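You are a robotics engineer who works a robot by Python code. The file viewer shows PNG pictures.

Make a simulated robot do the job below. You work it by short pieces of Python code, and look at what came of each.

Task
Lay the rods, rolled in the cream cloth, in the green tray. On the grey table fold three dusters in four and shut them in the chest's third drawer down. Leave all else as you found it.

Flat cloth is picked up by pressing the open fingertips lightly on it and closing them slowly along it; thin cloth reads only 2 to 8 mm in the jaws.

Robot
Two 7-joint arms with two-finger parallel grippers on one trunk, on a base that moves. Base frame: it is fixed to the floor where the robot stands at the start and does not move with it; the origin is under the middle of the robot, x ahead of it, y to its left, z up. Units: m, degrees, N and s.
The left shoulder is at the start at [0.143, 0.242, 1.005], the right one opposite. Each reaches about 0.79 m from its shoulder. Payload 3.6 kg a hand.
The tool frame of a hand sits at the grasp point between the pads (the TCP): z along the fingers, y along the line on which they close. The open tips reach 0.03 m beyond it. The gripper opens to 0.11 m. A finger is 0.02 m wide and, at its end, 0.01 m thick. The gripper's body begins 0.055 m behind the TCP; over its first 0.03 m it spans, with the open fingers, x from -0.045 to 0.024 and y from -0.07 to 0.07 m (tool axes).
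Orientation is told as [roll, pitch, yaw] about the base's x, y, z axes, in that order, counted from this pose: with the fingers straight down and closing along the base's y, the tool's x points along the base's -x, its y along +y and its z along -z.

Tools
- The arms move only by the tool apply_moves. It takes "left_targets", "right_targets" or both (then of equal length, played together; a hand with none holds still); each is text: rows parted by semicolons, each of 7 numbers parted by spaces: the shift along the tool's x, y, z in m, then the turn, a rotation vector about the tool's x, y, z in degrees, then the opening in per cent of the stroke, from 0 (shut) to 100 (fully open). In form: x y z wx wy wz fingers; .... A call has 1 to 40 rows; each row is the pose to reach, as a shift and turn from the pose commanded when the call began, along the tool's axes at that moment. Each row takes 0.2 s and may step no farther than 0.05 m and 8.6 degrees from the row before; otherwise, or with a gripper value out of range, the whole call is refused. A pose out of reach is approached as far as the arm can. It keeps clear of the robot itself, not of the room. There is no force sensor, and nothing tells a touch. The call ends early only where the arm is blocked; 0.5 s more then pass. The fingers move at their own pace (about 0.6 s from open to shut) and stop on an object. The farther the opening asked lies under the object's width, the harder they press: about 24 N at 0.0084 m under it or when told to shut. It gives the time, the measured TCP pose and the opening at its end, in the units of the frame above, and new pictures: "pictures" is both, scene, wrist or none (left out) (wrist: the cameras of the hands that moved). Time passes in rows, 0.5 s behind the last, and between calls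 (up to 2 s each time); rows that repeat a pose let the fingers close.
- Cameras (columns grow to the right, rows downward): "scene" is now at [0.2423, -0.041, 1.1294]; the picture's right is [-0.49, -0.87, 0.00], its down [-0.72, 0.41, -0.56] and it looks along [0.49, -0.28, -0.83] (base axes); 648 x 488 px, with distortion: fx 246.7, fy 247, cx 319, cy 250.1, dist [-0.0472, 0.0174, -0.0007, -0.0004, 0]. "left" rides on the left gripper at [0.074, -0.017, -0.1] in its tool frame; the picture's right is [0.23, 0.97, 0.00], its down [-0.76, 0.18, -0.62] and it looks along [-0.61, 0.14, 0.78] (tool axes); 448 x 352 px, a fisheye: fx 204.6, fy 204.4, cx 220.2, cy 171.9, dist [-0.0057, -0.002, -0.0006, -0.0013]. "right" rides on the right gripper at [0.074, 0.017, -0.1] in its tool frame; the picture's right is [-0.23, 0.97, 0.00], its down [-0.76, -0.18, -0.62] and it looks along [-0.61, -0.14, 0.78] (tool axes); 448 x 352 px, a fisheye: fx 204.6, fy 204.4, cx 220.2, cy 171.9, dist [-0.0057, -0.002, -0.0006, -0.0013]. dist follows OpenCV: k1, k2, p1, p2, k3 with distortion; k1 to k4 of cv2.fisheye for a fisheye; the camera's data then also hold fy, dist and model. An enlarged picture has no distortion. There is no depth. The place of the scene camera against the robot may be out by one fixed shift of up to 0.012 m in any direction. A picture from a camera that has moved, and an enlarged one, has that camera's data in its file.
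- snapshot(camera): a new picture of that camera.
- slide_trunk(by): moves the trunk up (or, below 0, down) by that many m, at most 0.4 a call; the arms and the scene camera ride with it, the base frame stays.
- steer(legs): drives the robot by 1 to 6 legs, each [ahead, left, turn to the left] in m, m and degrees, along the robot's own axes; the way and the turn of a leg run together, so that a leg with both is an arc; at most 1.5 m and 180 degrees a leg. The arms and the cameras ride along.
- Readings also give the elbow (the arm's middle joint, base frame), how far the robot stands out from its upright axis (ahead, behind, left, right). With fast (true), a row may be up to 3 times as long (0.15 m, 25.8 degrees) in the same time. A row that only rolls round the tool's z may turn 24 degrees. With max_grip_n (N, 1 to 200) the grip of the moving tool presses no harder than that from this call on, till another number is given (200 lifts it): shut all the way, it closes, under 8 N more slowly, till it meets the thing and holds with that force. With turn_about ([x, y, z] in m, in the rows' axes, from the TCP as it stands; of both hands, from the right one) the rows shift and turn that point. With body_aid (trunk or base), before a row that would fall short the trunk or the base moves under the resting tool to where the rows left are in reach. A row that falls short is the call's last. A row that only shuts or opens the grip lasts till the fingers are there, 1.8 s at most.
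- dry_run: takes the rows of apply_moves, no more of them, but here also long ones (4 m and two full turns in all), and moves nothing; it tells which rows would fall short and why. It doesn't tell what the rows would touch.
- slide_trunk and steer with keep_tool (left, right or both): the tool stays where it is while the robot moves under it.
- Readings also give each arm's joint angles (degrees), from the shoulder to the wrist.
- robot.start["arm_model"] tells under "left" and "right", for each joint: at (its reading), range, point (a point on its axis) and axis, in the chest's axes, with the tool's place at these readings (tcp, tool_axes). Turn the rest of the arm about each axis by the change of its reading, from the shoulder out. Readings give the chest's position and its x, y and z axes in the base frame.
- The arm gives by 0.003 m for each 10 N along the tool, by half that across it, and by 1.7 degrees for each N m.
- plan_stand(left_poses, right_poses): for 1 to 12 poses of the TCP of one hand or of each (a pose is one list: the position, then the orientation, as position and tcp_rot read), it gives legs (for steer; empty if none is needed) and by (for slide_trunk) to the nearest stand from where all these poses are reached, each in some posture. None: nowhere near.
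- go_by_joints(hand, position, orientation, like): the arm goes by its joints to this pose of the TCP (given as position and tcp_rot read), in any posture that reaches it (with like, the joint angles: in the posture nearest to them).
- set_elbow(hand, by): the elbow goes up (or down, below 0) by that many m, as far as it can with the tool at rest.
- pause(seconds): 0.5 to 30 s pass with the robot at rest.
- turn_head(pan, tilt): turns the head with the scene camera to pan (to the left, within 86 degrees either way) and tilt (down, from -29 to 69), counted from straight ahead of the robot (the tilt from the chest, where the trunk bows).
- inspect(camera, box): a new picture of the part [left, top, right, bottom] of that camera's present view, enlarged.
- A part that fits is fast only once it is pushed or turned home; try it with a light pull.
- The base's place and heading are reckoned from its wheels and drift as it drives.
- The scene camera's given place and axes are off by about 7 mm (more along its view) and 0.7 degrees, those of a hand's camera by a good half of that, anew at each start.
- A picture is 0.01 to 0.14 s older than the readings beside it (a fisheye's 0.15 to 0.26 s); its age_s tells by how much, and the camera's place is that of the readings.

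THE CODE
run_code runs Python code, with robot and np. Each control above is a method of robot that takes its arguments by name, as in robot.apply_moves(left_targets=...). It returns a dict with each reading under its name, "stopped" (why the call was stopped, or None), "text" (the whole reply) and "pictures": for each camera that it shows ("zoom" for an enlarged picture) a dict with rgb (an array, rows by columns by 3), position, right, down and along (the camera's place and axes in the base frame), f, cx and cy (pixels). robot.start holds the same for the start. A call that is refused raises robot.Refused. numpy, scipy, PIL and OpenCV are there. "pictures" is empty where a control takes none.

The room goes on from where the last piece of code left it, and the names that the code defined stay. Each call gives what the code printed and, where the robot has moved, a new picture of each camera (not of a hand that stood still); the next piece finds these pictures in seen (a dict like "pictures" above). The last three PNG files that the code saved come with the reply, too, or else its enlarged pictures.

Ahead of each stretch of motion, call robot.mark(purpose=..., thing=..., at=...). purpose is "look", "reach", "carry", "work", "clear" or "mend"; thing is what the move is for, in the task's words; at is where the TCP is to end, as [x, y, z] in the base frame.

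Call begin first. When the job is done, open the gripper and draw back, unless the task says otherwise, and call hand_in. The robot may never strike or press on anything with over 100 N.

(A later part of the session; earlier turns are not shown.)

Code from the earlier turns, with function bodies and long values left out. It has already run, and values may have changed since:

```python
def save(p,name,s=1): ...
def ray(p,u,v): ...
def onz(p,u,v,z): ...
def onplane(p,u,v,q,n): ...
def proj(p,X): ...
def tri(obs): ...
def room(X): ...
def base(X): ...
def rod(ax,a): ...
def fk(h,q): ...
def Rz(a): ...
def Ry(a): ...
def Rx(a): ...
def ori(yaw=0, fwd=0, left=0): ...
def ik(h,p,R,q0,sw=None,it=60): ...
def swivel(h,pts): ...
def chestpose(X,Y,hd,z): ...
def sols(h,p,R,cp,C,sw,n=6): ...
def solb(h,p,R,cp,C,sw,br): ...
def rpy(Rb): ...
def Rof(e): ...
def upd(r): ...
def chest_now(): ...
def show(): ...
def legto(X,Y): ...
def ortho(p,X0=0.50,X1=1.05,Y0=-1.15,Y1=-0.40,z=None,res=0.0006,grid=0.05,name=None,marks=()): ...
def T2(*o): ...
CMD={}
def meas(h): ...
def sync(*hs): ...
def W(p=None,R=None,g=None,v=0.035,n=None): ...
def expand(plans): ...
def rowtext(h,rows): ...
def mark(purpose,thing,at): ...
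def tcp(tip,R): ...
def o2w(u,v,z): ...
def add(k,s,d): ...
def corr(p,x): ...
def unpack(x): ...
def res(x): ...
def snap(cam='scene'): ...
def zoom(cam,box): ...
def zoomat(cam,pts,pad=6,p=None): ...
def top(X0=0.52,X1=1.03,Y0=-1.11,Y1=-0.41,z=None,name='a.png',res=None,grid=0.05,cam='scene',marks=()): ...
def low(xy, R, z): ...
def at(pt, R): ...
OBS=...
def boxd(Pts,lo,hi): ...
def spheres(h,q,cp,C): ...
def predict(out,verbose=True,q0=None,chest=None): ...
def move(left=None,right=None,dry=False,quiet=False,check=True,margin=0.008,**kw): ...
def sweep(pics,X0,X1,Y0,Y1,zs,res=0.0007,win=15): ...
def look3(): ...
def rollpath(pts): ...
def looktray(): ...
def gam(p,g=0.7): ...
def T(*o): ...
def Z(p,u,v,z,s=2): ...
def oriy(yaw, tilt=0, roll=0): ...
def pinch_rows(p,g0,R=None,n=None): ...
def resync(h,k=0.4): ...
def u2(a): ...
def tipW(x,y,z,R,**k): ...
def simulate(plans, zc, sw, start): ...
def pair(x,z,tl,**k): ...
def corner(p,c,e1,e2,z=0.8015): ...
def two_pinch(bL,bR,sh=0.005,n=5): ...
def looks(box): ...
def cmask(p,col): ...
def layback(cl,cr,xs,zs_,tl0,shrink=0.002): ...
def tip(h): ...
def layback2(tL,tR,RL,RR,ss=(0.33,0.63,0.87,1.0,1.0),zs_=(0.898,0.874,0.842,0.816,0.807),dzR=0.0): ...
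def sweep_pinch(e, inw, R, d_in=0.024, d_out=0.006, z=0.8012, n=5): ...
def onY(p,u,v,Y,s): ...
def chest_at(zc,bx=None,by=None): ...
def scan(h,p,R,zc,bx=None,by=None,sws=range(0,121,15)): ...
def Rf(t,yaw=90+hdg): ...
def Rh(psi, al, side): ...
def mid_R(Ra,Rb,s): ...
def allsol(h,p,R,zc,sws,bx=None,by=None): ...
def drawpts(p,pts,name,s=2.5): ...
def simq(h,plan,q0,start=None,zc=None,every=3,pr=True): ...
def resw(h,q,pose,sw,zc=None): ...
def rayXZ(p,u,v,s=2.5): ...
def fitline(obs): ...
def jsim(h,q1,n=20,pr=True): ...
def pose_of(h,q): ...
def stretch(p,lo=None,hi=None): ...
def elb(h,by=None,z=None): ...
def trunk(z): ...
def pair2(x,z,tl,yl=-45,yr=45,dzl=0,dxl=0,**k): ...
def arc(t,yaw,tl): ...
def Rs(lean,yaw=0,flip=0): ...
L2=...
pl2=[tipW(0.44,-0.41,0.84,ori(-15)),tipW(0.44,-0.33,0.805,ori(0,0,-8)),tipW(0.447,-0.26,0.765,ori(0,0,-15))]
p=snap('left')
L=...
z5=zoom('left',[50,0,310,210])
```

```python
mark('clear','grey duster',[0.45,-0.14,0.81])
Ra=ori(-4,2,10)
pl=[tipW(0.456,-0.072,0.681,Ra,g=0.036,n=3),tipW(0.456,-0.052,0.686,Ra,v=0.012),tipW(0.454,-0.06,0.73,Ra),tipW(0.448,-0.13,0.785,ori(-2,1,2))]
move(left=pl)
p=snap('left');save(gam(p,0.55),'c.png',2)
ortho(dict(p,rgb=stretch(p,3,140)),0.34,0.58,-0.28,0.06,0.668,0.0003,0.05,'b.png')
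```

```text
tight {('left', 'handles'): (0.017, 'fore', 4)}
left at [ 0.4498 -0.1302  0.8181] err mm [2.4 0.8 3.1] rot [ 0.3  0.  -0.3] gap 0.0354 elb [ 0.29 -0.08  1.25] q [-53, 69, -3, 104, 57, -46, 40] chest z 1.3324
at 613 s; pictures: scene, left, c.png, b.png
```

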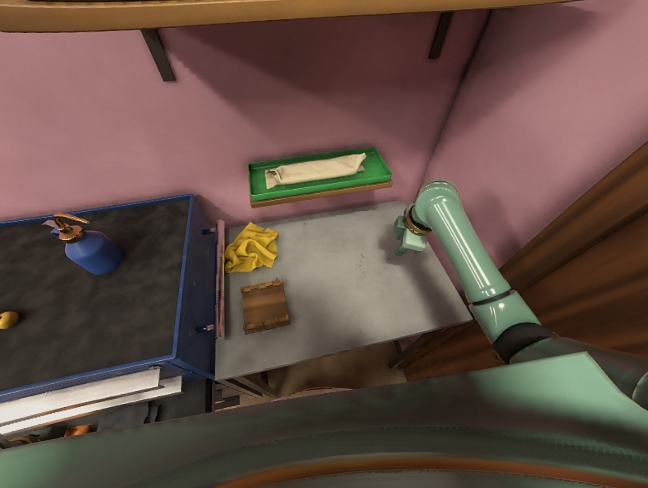

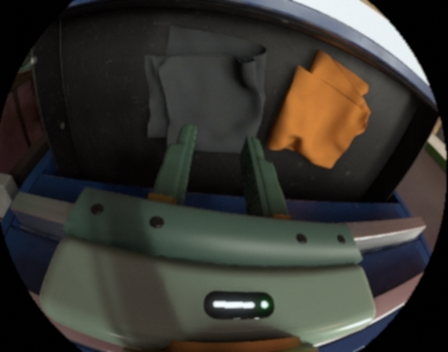

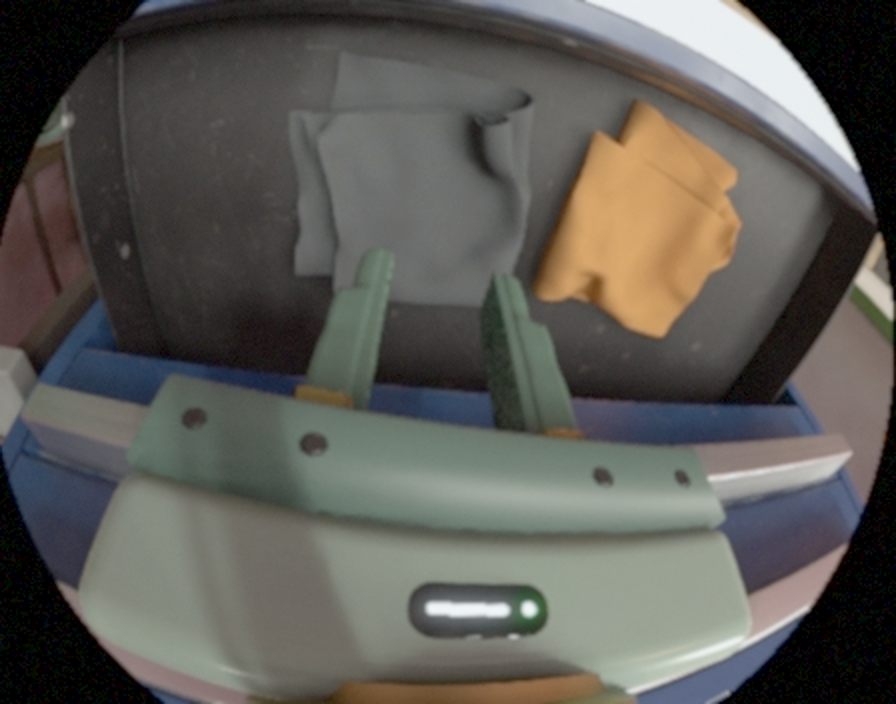

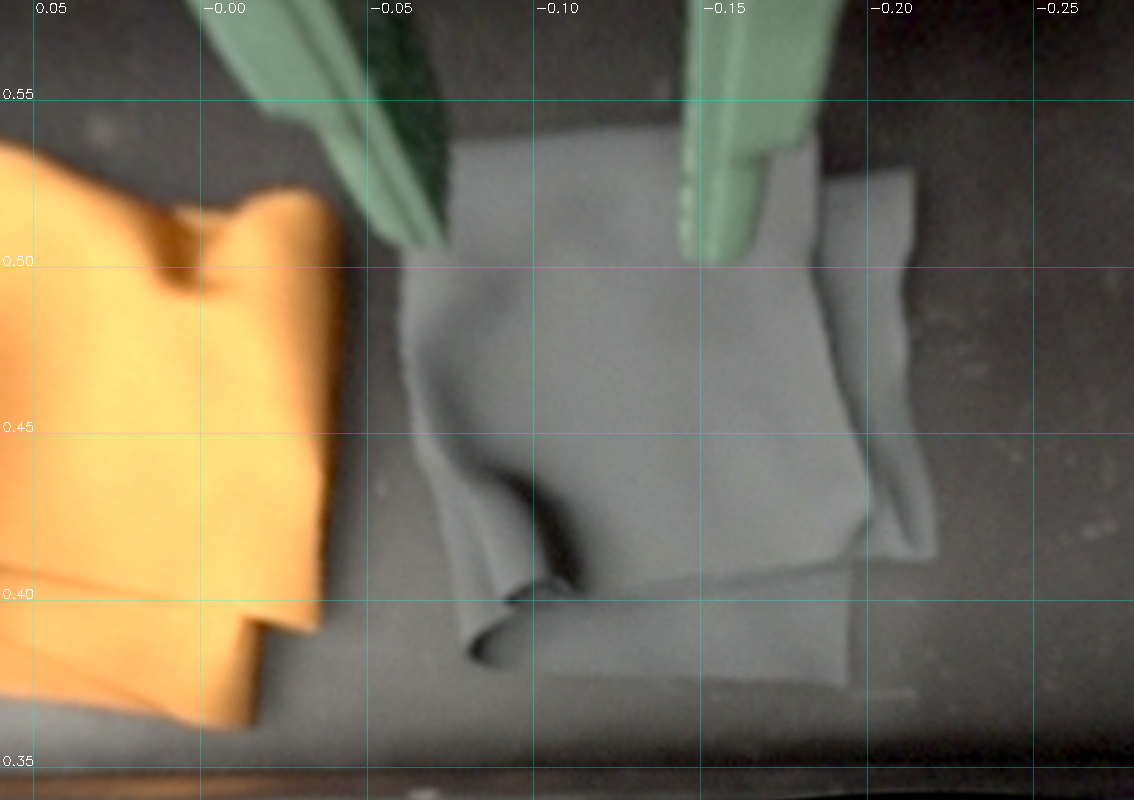

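```python
zy=zoomat('scene',[[0.80,-0.41,0.8],[1.02,-0.41,0.8],[1.02,-0.63,0.8],[0.80,-0.63,0.8]],2);save(zy,'a.png',2)
ortho(zy,0.76,1.03,-0.66,-0.40,0.805,0.00028,0.02,'b.png')
save(gam(snap('right'),0.7),'c.png',2)
```

```text
at 613 s; pictures: a.png, b.png, c.png
```

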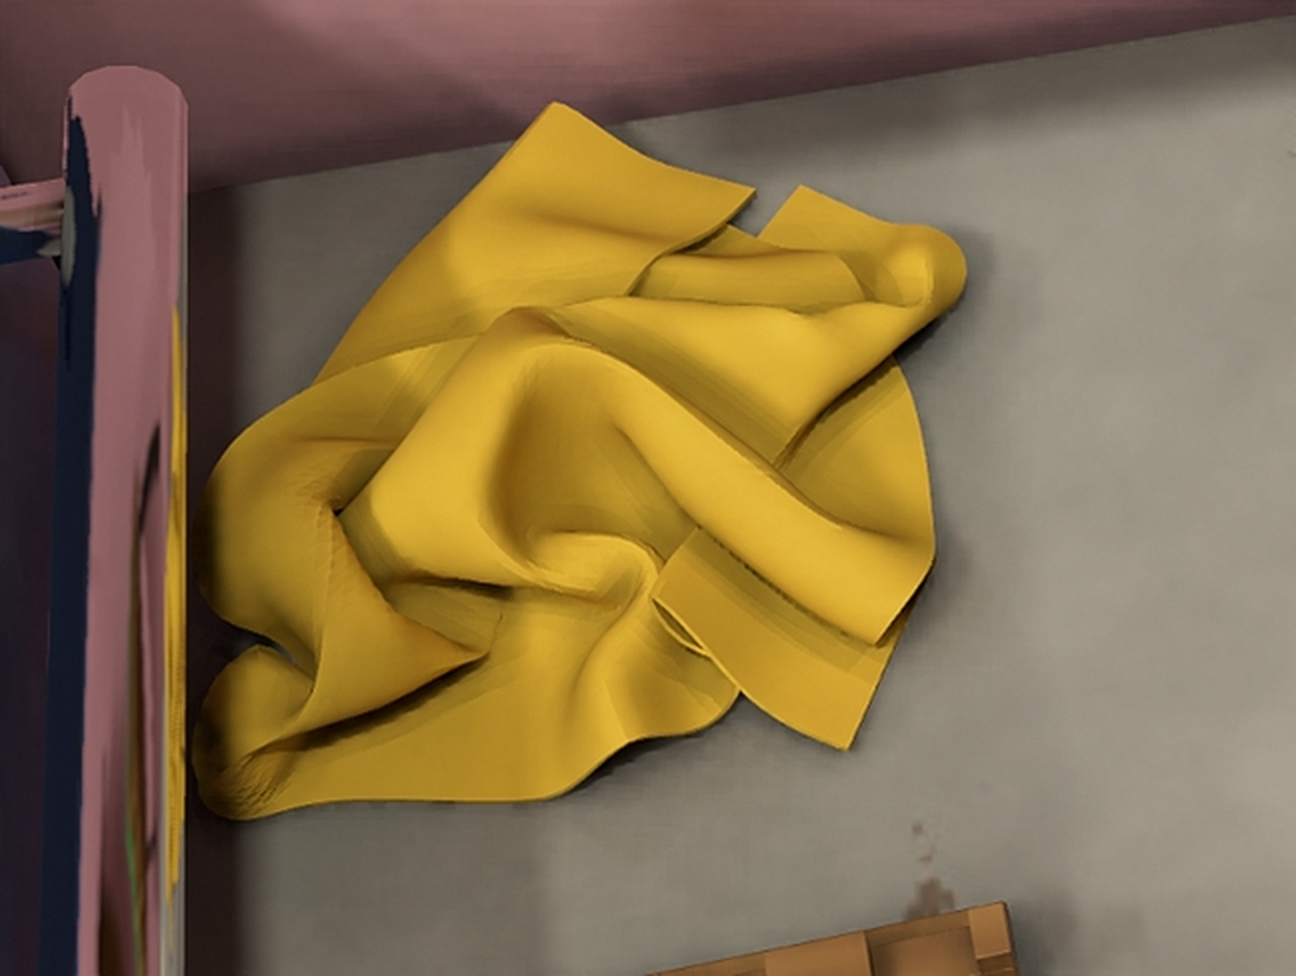

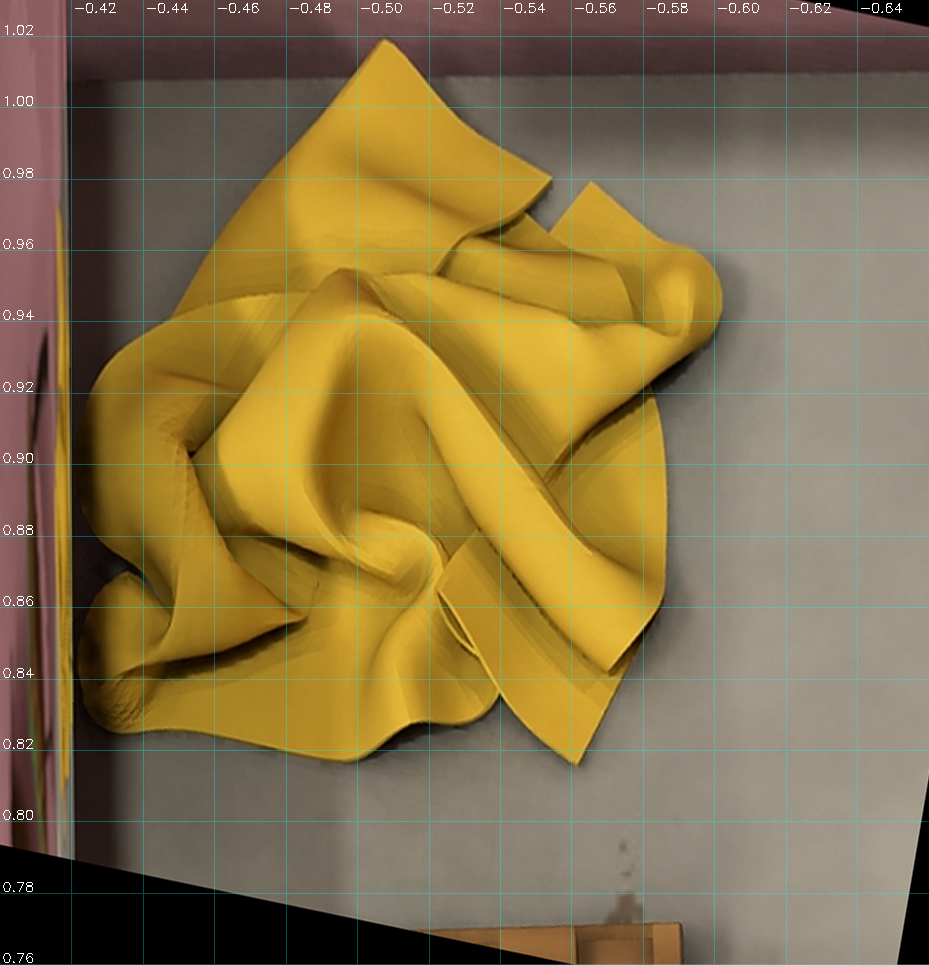

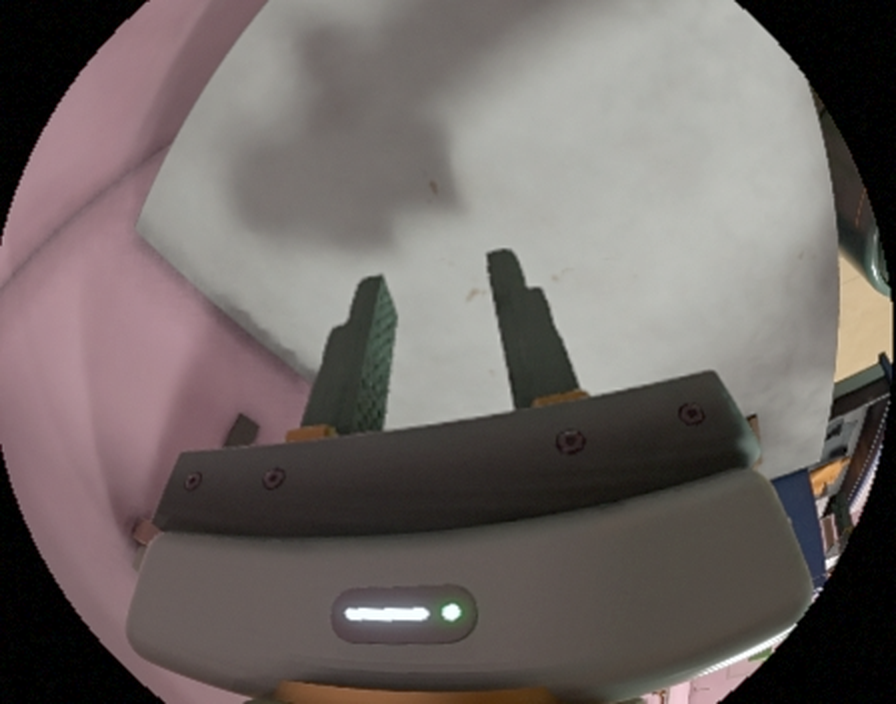

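```python
OBS['rack']=([0.63,-0.594,0.8],[0.775,-0.47,0.832])
for zc in(1.33,1.29,1.25):
  for psi,tl in((35,30),(35,38),(35,45),(45,38)):
    for flip in(0,180):
        R=Rz(psi)@ori(flip,tl);print(zc,psi,tl,flip);allsol('right',low([0.83,-0.556],R,0.8005),R,zc,(25,))
```

```text
1.33 35 30 0
  sw 25 [41, -15, -48, 35, 31, -50, 16] [0.52, -0.77, 1.11] rack 0.032 torso 0.18
1.33 35 30 180
  sw 25 [41, -15, -48, 35, 31, -49, -164] [0.52, -0.77, 1.11] shelf 0.029 torso 0.18
1.33 35 38 0
  sw 25 [36, -11, -49, 43, 26, -42, 16] [0.5, -0.79, 1.09] rack 0.021 torso 0.18
1.33 35 38 180
  sw 25 [36, -11, -49, 43, 26, -42, -164] [0.5, -0.79, 1.09] rack 0.031 torso 0.18
1.33 35 45 0
  sw 25 [33, -8, -50, 47, 21, -33, 16] [0.49, -0.81, 1.07] rack 0.014 torso 0.18
1.33 35 45 180
  sw 25 [33, -8, -50, 47, 21, -33, -164] [0.49, -0.81, 1.07] rack 0.024 torso 0.18
1.33 45 38 0
  sw 25 [37, -10, -46, 41, 40, -42, -6] [0.51, -0.8, 1.09] rack 0.031 torso 0.19
1.33 45 38 180
1.29 35 30 0
  sw 25 [39, -10, -48, 54, 33, -65, 24] [0.52, -0.8, 1.05] rack 0.032 torso 0.19
1.29 35 30 180
  sw 25 [39, -10, -48, 54, 33, -65, -156] [0.52, -0.8, 1.05] shelf 0.029 torso 0.19
1.29 35 38 0
  sw 25 [34, -7, -49, 60, 28, -55, 23] [0.5, -0.81, 1.03] rack 0.021 torso 0.19
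1.29 35 38 180
  sw 25 [34, -7, -49, 60, 28, -55, -157] [0.5, -0.81, 1.03] rack 0.031 torso 0.19
1.29 35 45 0
  sw 25 [31, -4, -49, 63, 22, -46, 22] [0.48, -0.83, 1.02] rack 0.014 torso 0.2
1.29 35 45 180
  sw 25 [31, -4, -49, 63, 22, -46, -158] [0.48, -0.83, 1.02] rack 0.024 torso 0.2
1.29 45 38 0
  sw 25 [36, -6, -46, 58, 39, -55, 5] [0.51, -0.82, 1.03] rack 0.031 torso 0.2
1.29 45 38 180
1.25 35 30 0
  sw 25 [39, -8, -47, 67, 36, -77, 30] [0.52, -0.81, 1.0] rack 0.032 torso 0.2
1.25 35 30 180
  sw 25 [39, -8, -47, 67, 36, -77, -150] [0.52, -0.81, 1.0] shelf 0.029 torso 0.2
1.25 35 38 0
  sw 25 [35, -4, -48, 72, 30, -67, 28] [0.5, -0.83, 0.98] rack 0.021 torso 0.2
1.25 35 38 180
  sw 25 [35, -5, -48, 72, 30, -67, -152] [0.5, -0.83, 0.98] rack 0.031 torso 0.2
1.25 35 45 0
  sw 25 [31, -2, -49, 75, 24, -57, 27] [0.49, -0.84, 0.97] rack 0.014 torso 0.21
1.25 35 45 180
  sw 25 [31, -2, -49, 75, 24, -57, -154] [0.49, -0.84, 0.97] rack 0.024 torso 0.21
1.25 45 38 0
  sw 25 [36, -4, -46, 71, 40, -66, 12] [0.51, -0.83, 0.99] rack 0.031 torso 0.21
1.25 45 38 180
  sw 25 [36, -4, -46, 71, 40, -66, -168] [0.51, -0.83, 0.99] rack 0.031 torso 0.21
at 613 s; pictures: none, as the robot has not moved
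```

```python
Ry_=oriy(44,32,-2.5)
L=[tipW(0.44,-0.25,0.83,ori(0,0,0),g=0.032),tipW(0.445,-0.36,0.845,ori(-20,2)),tipW(0.47,-0.475,0.865,ori(-44,4))]
Rr=[tipW(0.765,-0.81,0.91,oriy(55,20),g=0.03),tipW(0.785,-0.68,0.895,oriy(48,28)),tipW(0.808,-0.578,0.855,Ry_)]
move(left=L,right=Rr,dry=True)
mark('reach','yellow duster',[0.815,-0.568,0.83])
move(left=L,right=Rr)
zr=zoom('right',[130,30,330,210]);save(zr,'a.png',2)
```

```text
pred left 12 rows bad [] elbow [ 0.26 -0.24  1.06] [ 0.29 -0.08  1.24] q [-54, 29, -45, 111, 45, -123, 47] [-15, 67, -2, 136, 54, -51, 64]
 pred right 12 rows bad [] elbow [ 0.42 -0.95  1.04] [ 0.46 -0.79  1.06] q [19, -13, -29, 66, 28, -118, -13] [26, 17, -11, 96, 66, -71, 0]
  tight {('left', 'handles'): (0.026, 'hand', 0)}
  every row is in reach
  tight {('left', 'handles'): (0.026, 'hand', 0)}
left at [ 0.4669 -0.4774  0.8939] err mm [-1.  -2.4 -1. ] rot [ 0.4 -0.  -0.3] gap 0.0314 elb [ 0.29 -0.24  1.06] q [-15, 28, -44, 134, 46, -124, 54] chest z 1.332
right at [ 0.7969 -0.5868  0.876 ] err mm [ 1.1  1.4 -4.4] rot [-0.2  0.   0.3] gap 0.0302 elb [ 0.47 -0.79  1.07] q [27, -11, -32, 64, 30, -69, 2] chest z 1.332
at 617 s; pictures: scene, right, left, a.png
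```

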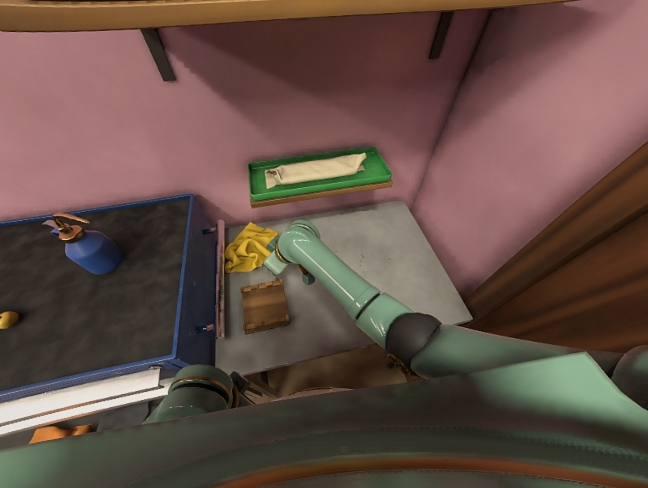

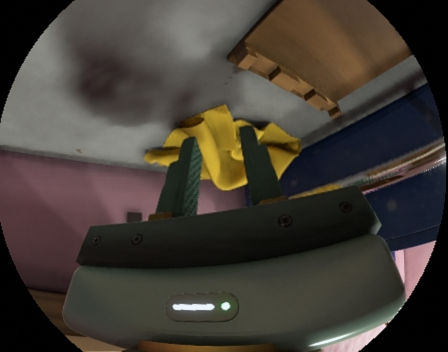

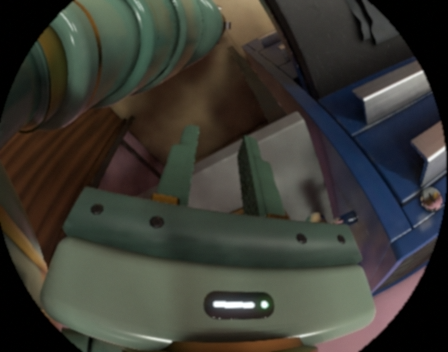

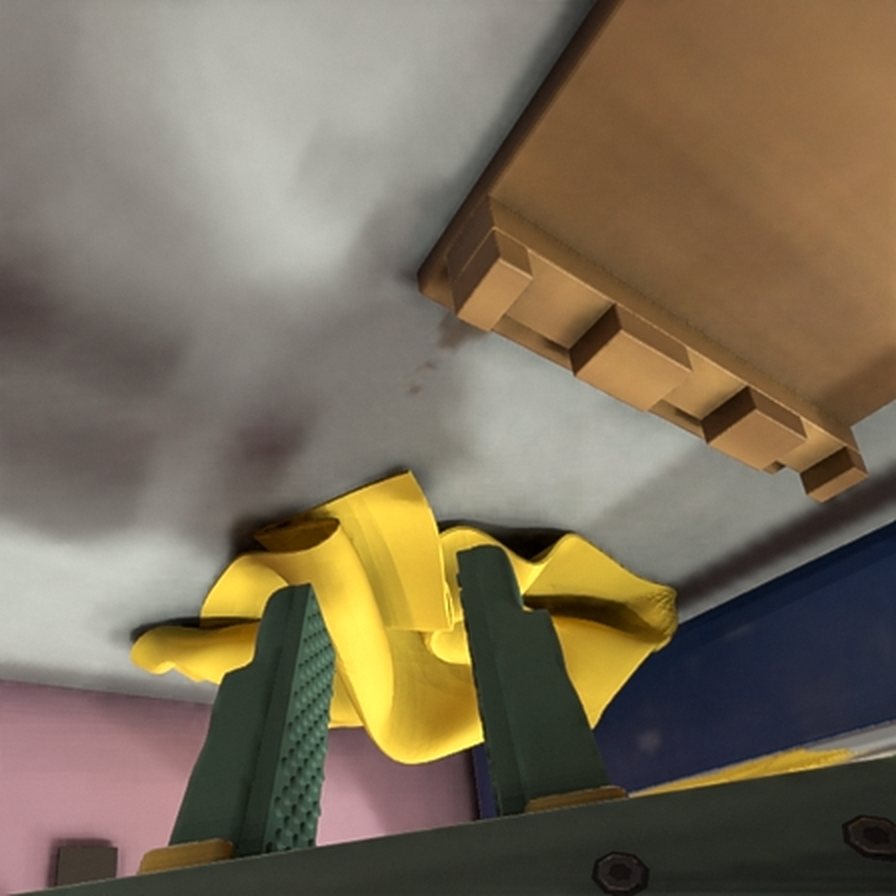

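```python
print('tip',T((zy,850,749,2),(zr,411,471,2)))
print('fold end',T((zy,654,598,2),(zr,446,628,2)))
print('fold other',T((zy,697,528,2),(zr,393,628,2)))
print('overfold',T((zy,878,643,2),(zr,340,521,2)))
print('rack top corner',T((zy,1003,903,2),(zr,490,331,2)))
for uv in((741,692),(790,728),(815,738)):
    o,d=ray(zy,uv[0]/2,uv[1]/2);print(uv,[room(o+d*(zz-o[2])/d[2]).round(4).tolist() for zz in(0.802,0.81,0.82)])
pts=[Z(zy,u,v,zz) for u,v in((741,692),(790,728)) for zz in(0.802,0.807,0.812,0.817,0.822)]
z8=zoom('right',[185,90,255,160]);drawpts(z8,pts,'a.png',2)
```

```text
tip (array([ 0.8178, -0.5615,  0.8009]), [0.0007, 0.0007])
fold end (array([ 0.8512, -0.526 ,  0.8241]), [0.0003, 0.0003])
fold other (array([ 0.8707, -0.5347,  0.818 ]), [0.0014, 0.0014])
overfold (array([ 0.8416, -0.5704,  0.8046]), [0.0009, 0.0009])
rack top corner (array([ 0.7569, -0.5916,  0.8293]), [0.0006, 0.0006])
(741, 692) [[0.8374, -0.5398, 0.802], [0.832, -0.5408, 0.81], [0.8254, -0.5422, 0.82]]
(790, 728) [[0.8258, -0.5496, 0.802], [0.8206, -0.5505, 0.81], [0.8141, -0.5517, 0.82]]
(815, 738) [[0.8221, -0.5547, 0.802], [0.817, -0.5556, 0.81], [0.8105, -0.5567, 0.82]]
at 617 s; pictures: a.png
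```

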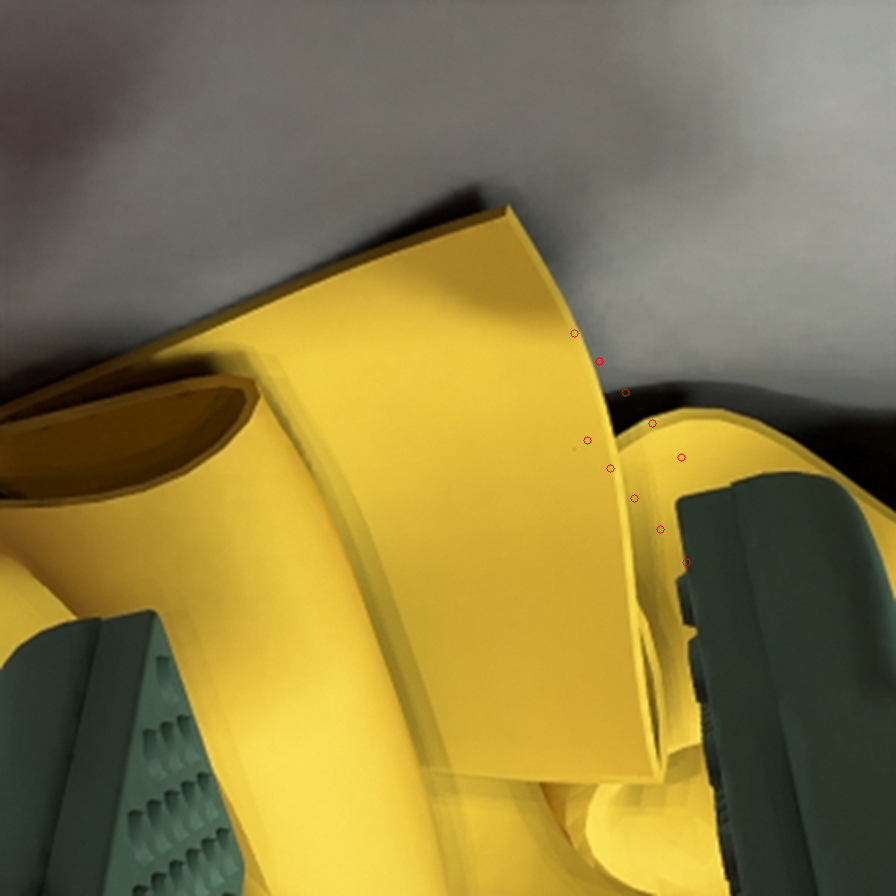

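```python
P1=np.array([0.8178,-0.5615]);al=np.array([0.616,0.788]);inw=np.array([0.788,-0.616])
Ry_=oriy(51,33,-4);zc_=0.8010+0.0095*abs(Ry_[2,0])
p0,g0,rows=sweep_pinch(P1+0.020*al,inw,Ry_,d_in=0.0145,d_out=0.0085,z=zc_,n=4)
Rr=[W(p0+[-0.003,-0.004,0.009],Ry_,g=g0,v=0.025)]
move(right=Rr+[W(p0)],dry=True)
move(right=Rr)
z8=zoom('right',[165,85,275,185]);save(z8,'a.png',2)
```

```text
pred right 4 rows bad [] elbow [ 0.48 -0.79  1.07] [ 0.52 -0.76  1.11] q [30, -17, -36, 32, 31, -65, -16] [40, -11, -33, 59, 34, -46, -1]
  every row is in reach
right at [ 0.8186 -0.5624  0.8371] err mm [ 0.7  0.8 -3.2] rot [0.  0.1 0.1] gap 0.0231 elb [ 0.51 -0.77  1.1 ] q [38, -15, -36, 38, 33, -50, -14] chest z 1.332
at 618 s; pictures: scene, right, a.png
```

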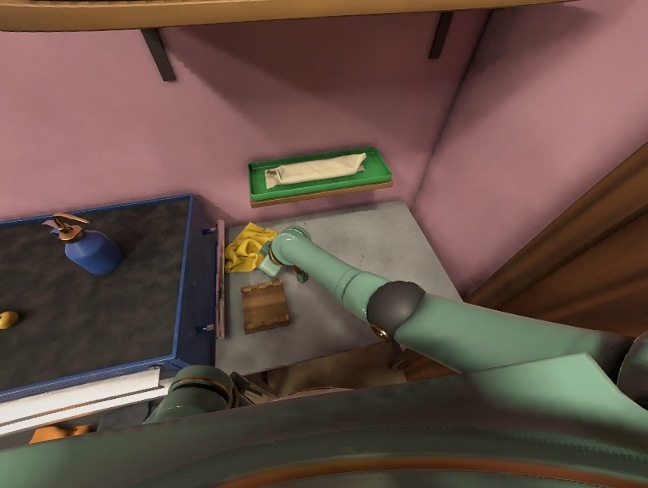

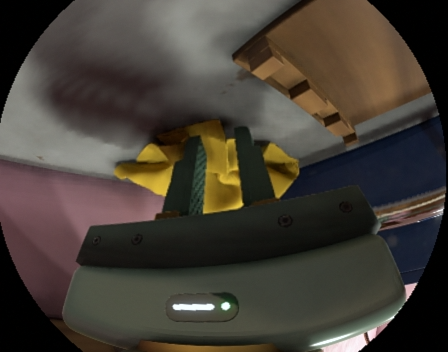

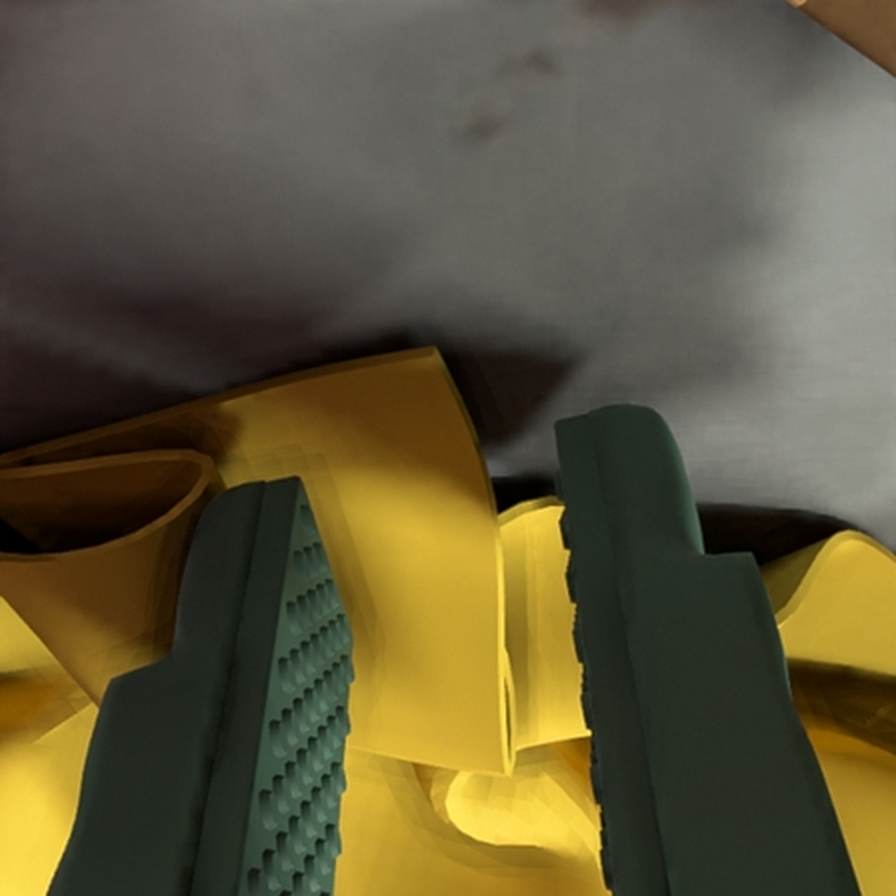

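```python
e=meas('right')[0]-CMD['right'][0]
for w in rows:
    if w['p'] is not None: w['p']=w['p']-e*[1,1,0.9]
rows[1]['g']=0.0035
move(right=rows)
z8=zoom('right',[165,85,275,185]);save(z8,'a.png',1.6)
```

```text
right at [ 0.8261 -0.5645  0.8314] err mm [-0.8  0.7 -1.9] rot [ 0.  -0.1  0.2] gap 0.0018 elb [ 0.53 -0.76  1.11] q [41, -17, -35, 30, 36, -45, -19] chest z 1.3321
at 620 s; pictures: scene, right, a.png
```

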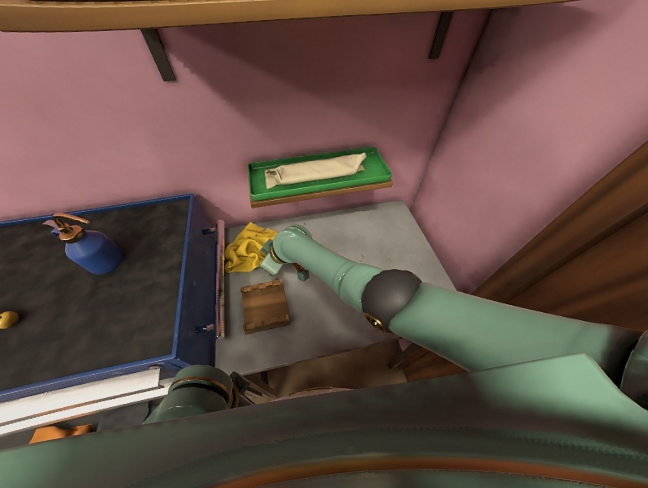

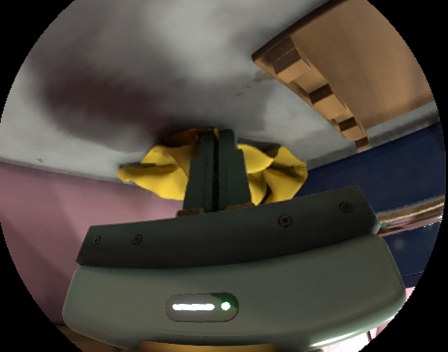

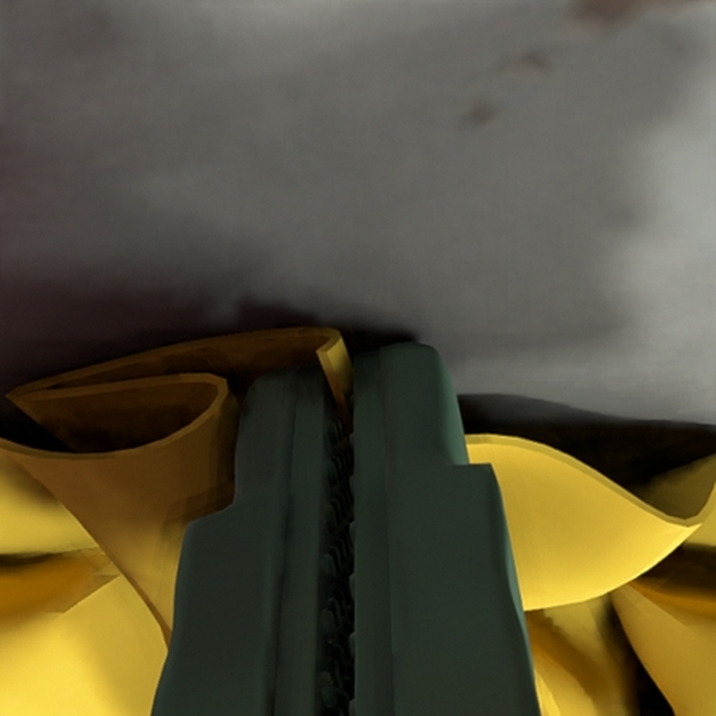

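```python
resync('right',0.6)
Rr=[tipW(0.833,-0.57,0.835,oriy(50,33,-2),v=0.02),tipW(0.83,-0.66,0.875,Rz(28)@ori(27,32)),tipW(0.828,-0.77,0.885,Rz(10)@ori(52,32)),tipW(0.815,-0.87,0.885,ori(70,30))]
mark('work','yellow duster',[0.80,-0.87,0.91])
move(right=Rr,dry=True)
move(right=Rr)
top(0.56,1.03,-1.0,-0.41,name='b.png');save(gam(snap('right'),0.7),'a.png',2)
```

```text
pred right 12 rows bad [] elbow [ 0.43 -0.97  1.05] [ 0.51 -0.78  1.1 ] q [23, -14, -34, 41, 34, -83, -21] [37, 23, -30, 90, 41, -53, -5]
  every row is in reach
right at [ 0.8003 -0.8701  0.9139] err mm [ 0.3 -0.1  2.9] rot [ 0.1  0.5 -0. ] gap 0.0019 elb [ 0.44 -0.98  1.07] q [24, 25, -32, 91, 42, -83, -18] chest z 1.3321
b.png X=1.030-v*0.000495 Y=-0.410-u*0.000495
at 623 s; pictures: scene, right, b.png, a.png
```

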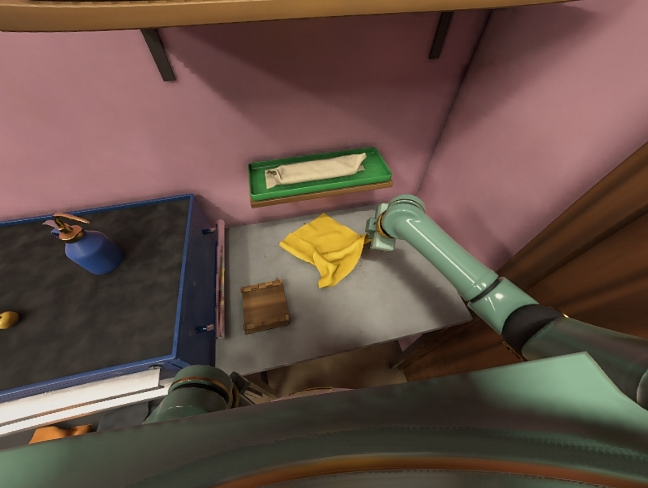

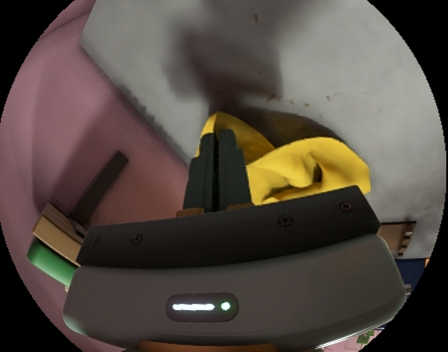

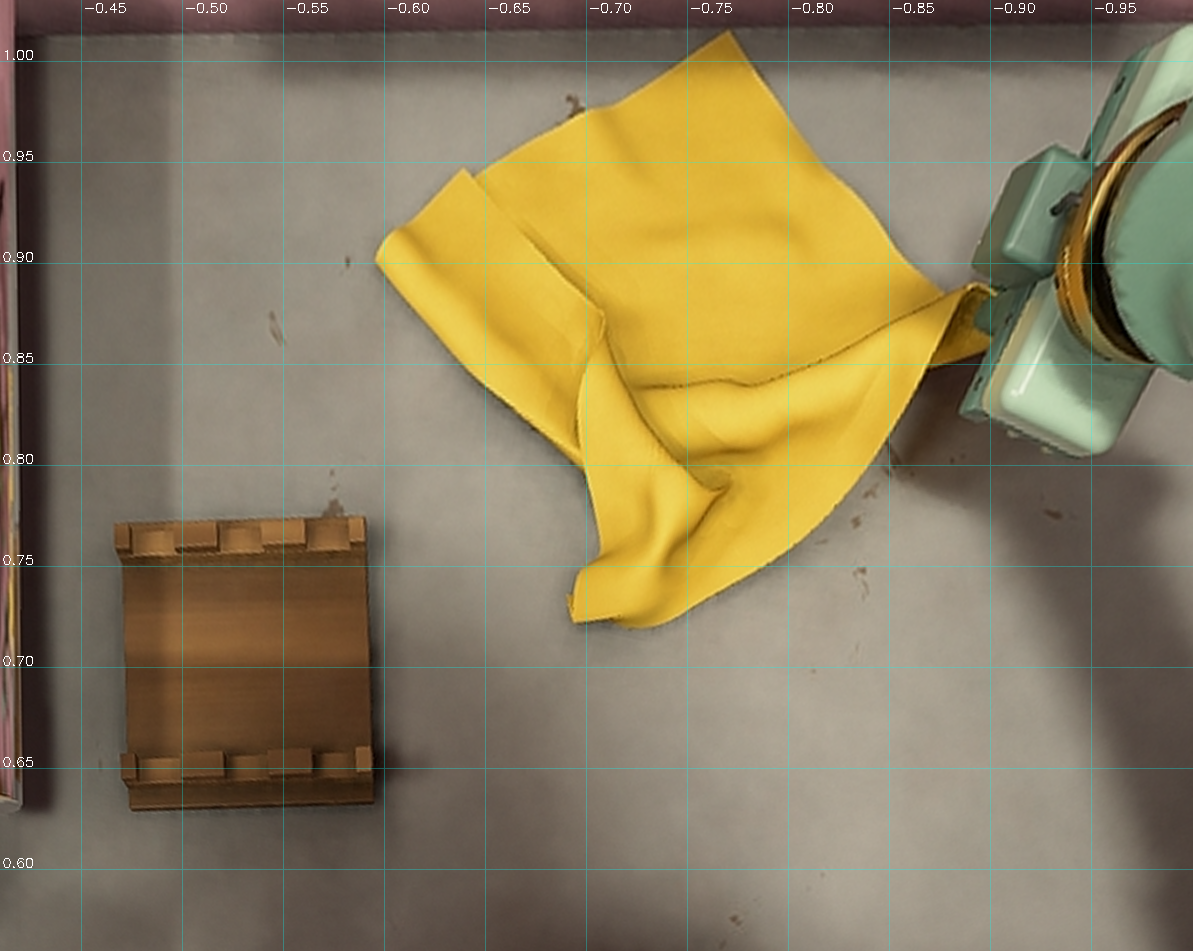

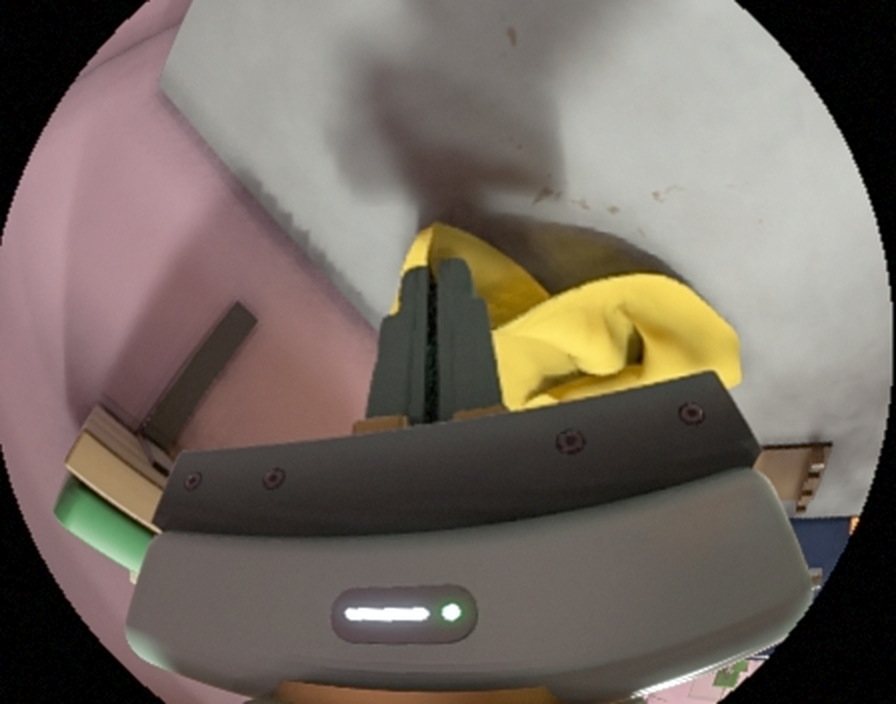

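```python
zs=zoomat('scene',[[0.70,-0.67,0.8],[0.88,-0.67,0.8],[0.88,-0.86,0.8],[0.70,-0.86,0.8]],2);save(zs,'b.png',2)
zr=zoom('right',[240,110,385,225]);save(zr,'a.png',2.4)
```

```text
at 623 s; pictures: b.png, a.png
```

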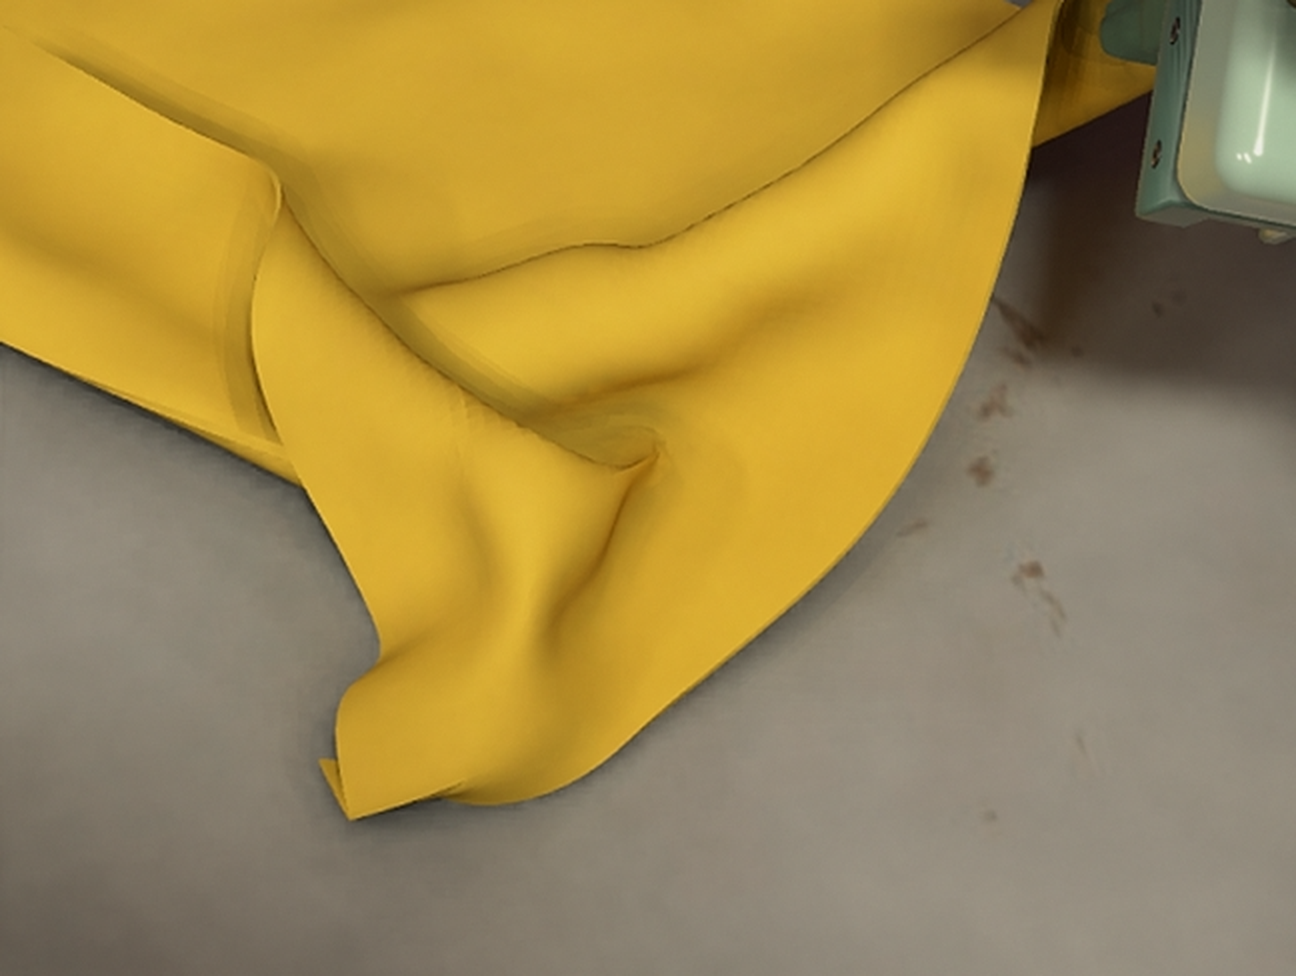

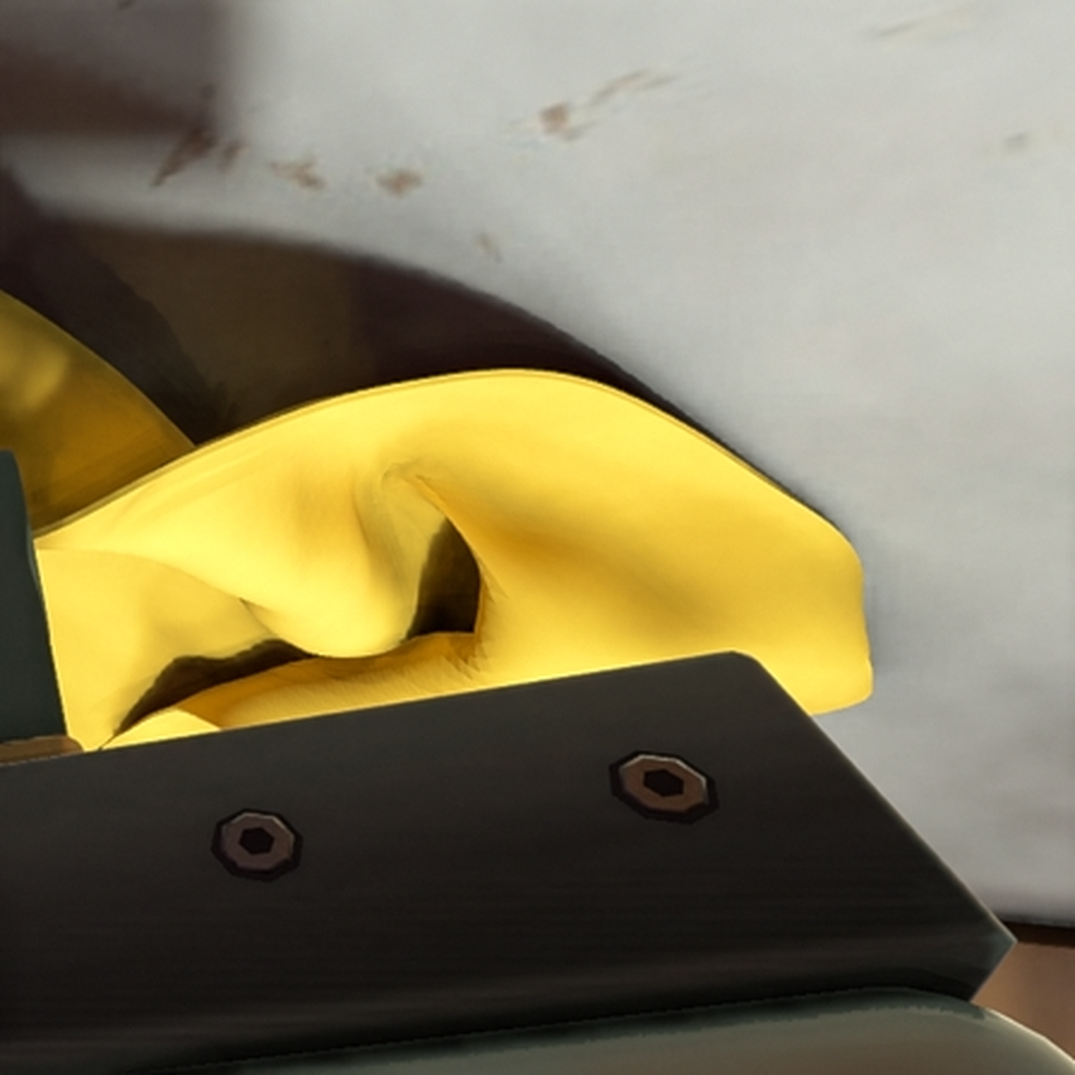

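```python
elb('left',z=1.085)
Rl=oriy(-35,10)
L=[tipW(0.56,-0.585,0.878,ori(-48,4),g=0.036),tipW(0.655,-0.66,0.872,oriy(-40,8)),tipW(0.722,-0.702,0.848,Rl)]
mark('reach','yellow duster',[0.73,-0.71,0.83])
move(left=L)
zl=zoom('left',[150,50,300,190]);save(zl,'a.png',2)
ortho(zl,0.68,0.80,-0.77,-0.65,0.803,0.00017,0.01,'b.png')
```

```text
left elbow [ 0.393 -0.194  1.083] None [9, 41, -70, 134, 54, -118, 75] err [-0.1 -0.6 -1.1]
left at [ 0.7142 -0.7016  0.879 ] err mm [-3.5 -2.5  1.5] rot [ 0.2  0.2 -0.1] gap 0.0353 elb [ 0.54 -0.44  1.09] q [39, -4, -62, 68, 55, -98, 56] chest z 1.3328
at 628 s; pictures: scene, left, a.png, b.png
```

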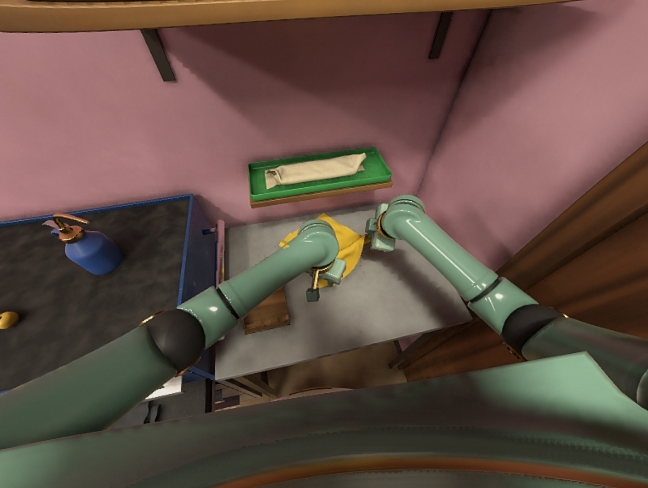

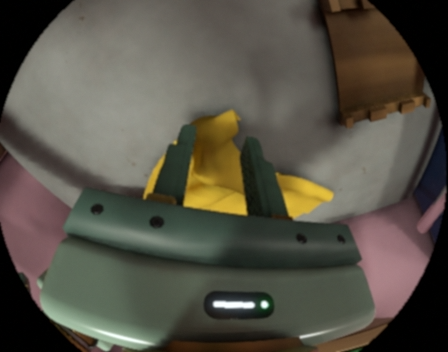

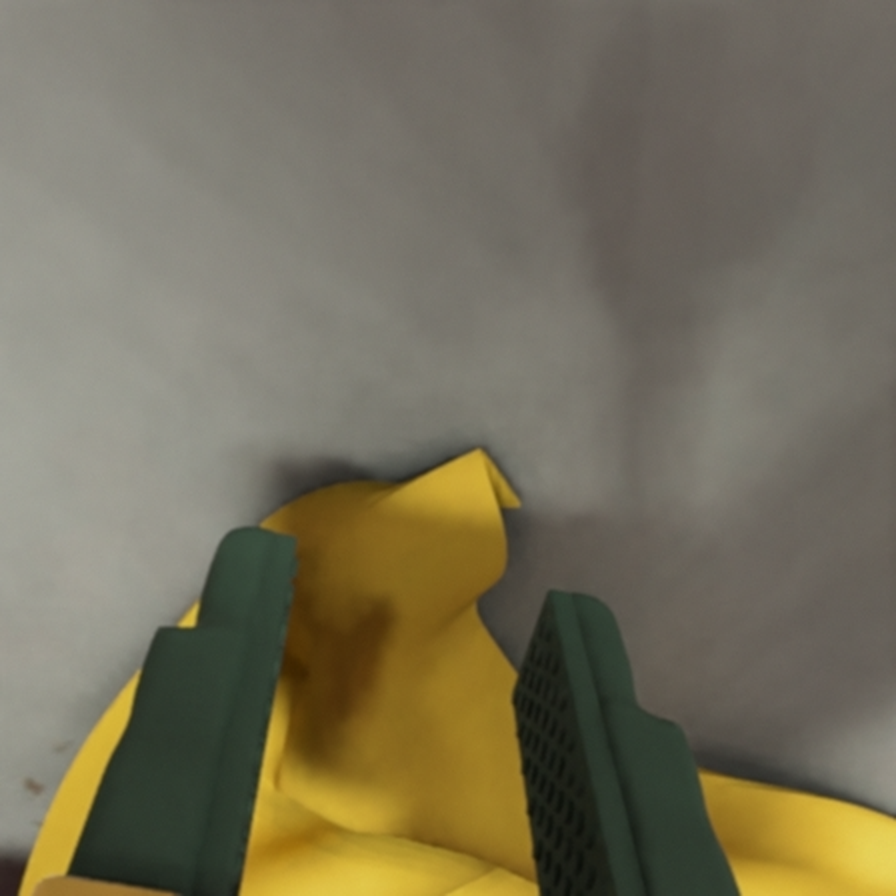

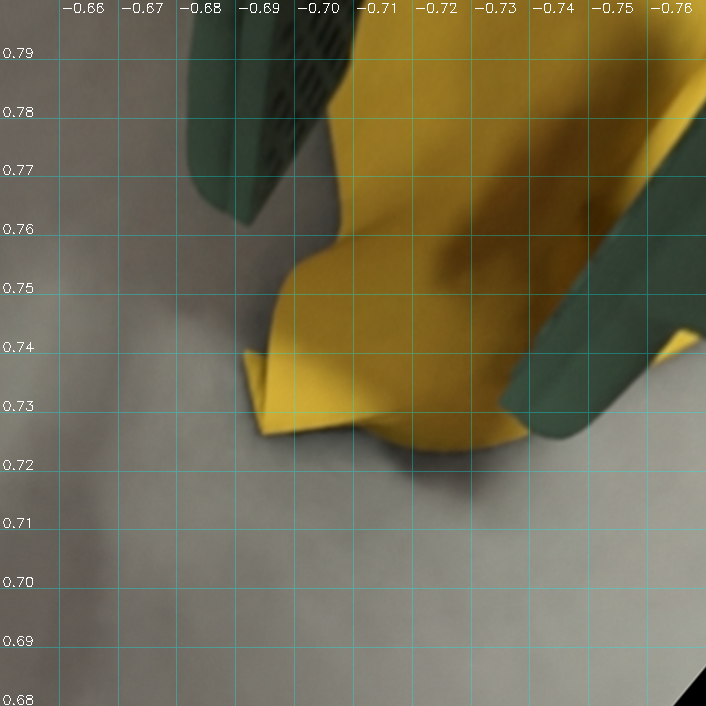

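```python
for nm,a,b in(('fold corner',(350,820),(480,449)),('tip',(320,760),(521,505)),('notch',(380,650),(477,605)),('fold end',(465,780),(370,503)),('edge bump',(340,700),(506,570)),('lobe',(520,803),(340,485))):
    print(nm,T((zs,*a,2),(zl,*b,2)))
```

```text
fold corner (array([ 0.7045, -0.6885,  0.839 ]), [0.0016, 0.0016])
tip (array([ 0.7168, -0.686 ,  0.8381]), [0.0009, 0.0009])
notch (array([ 0.7469, -0.7036,  0.8192]), [0.001, 0.001])
fold end (array([ 0.7195, -0.7137,  0.8168]), [0.0019, 0.0019])
edge bump (array([ 0.7294, -0.6924,  0.8354]), [0.0008, 0.0008])
lobe (array([ 0.7269, -0.7263,  0.7911]), [0.0035, 0.0035])
at 628 s; pictures: none, as the robot has not moved
```

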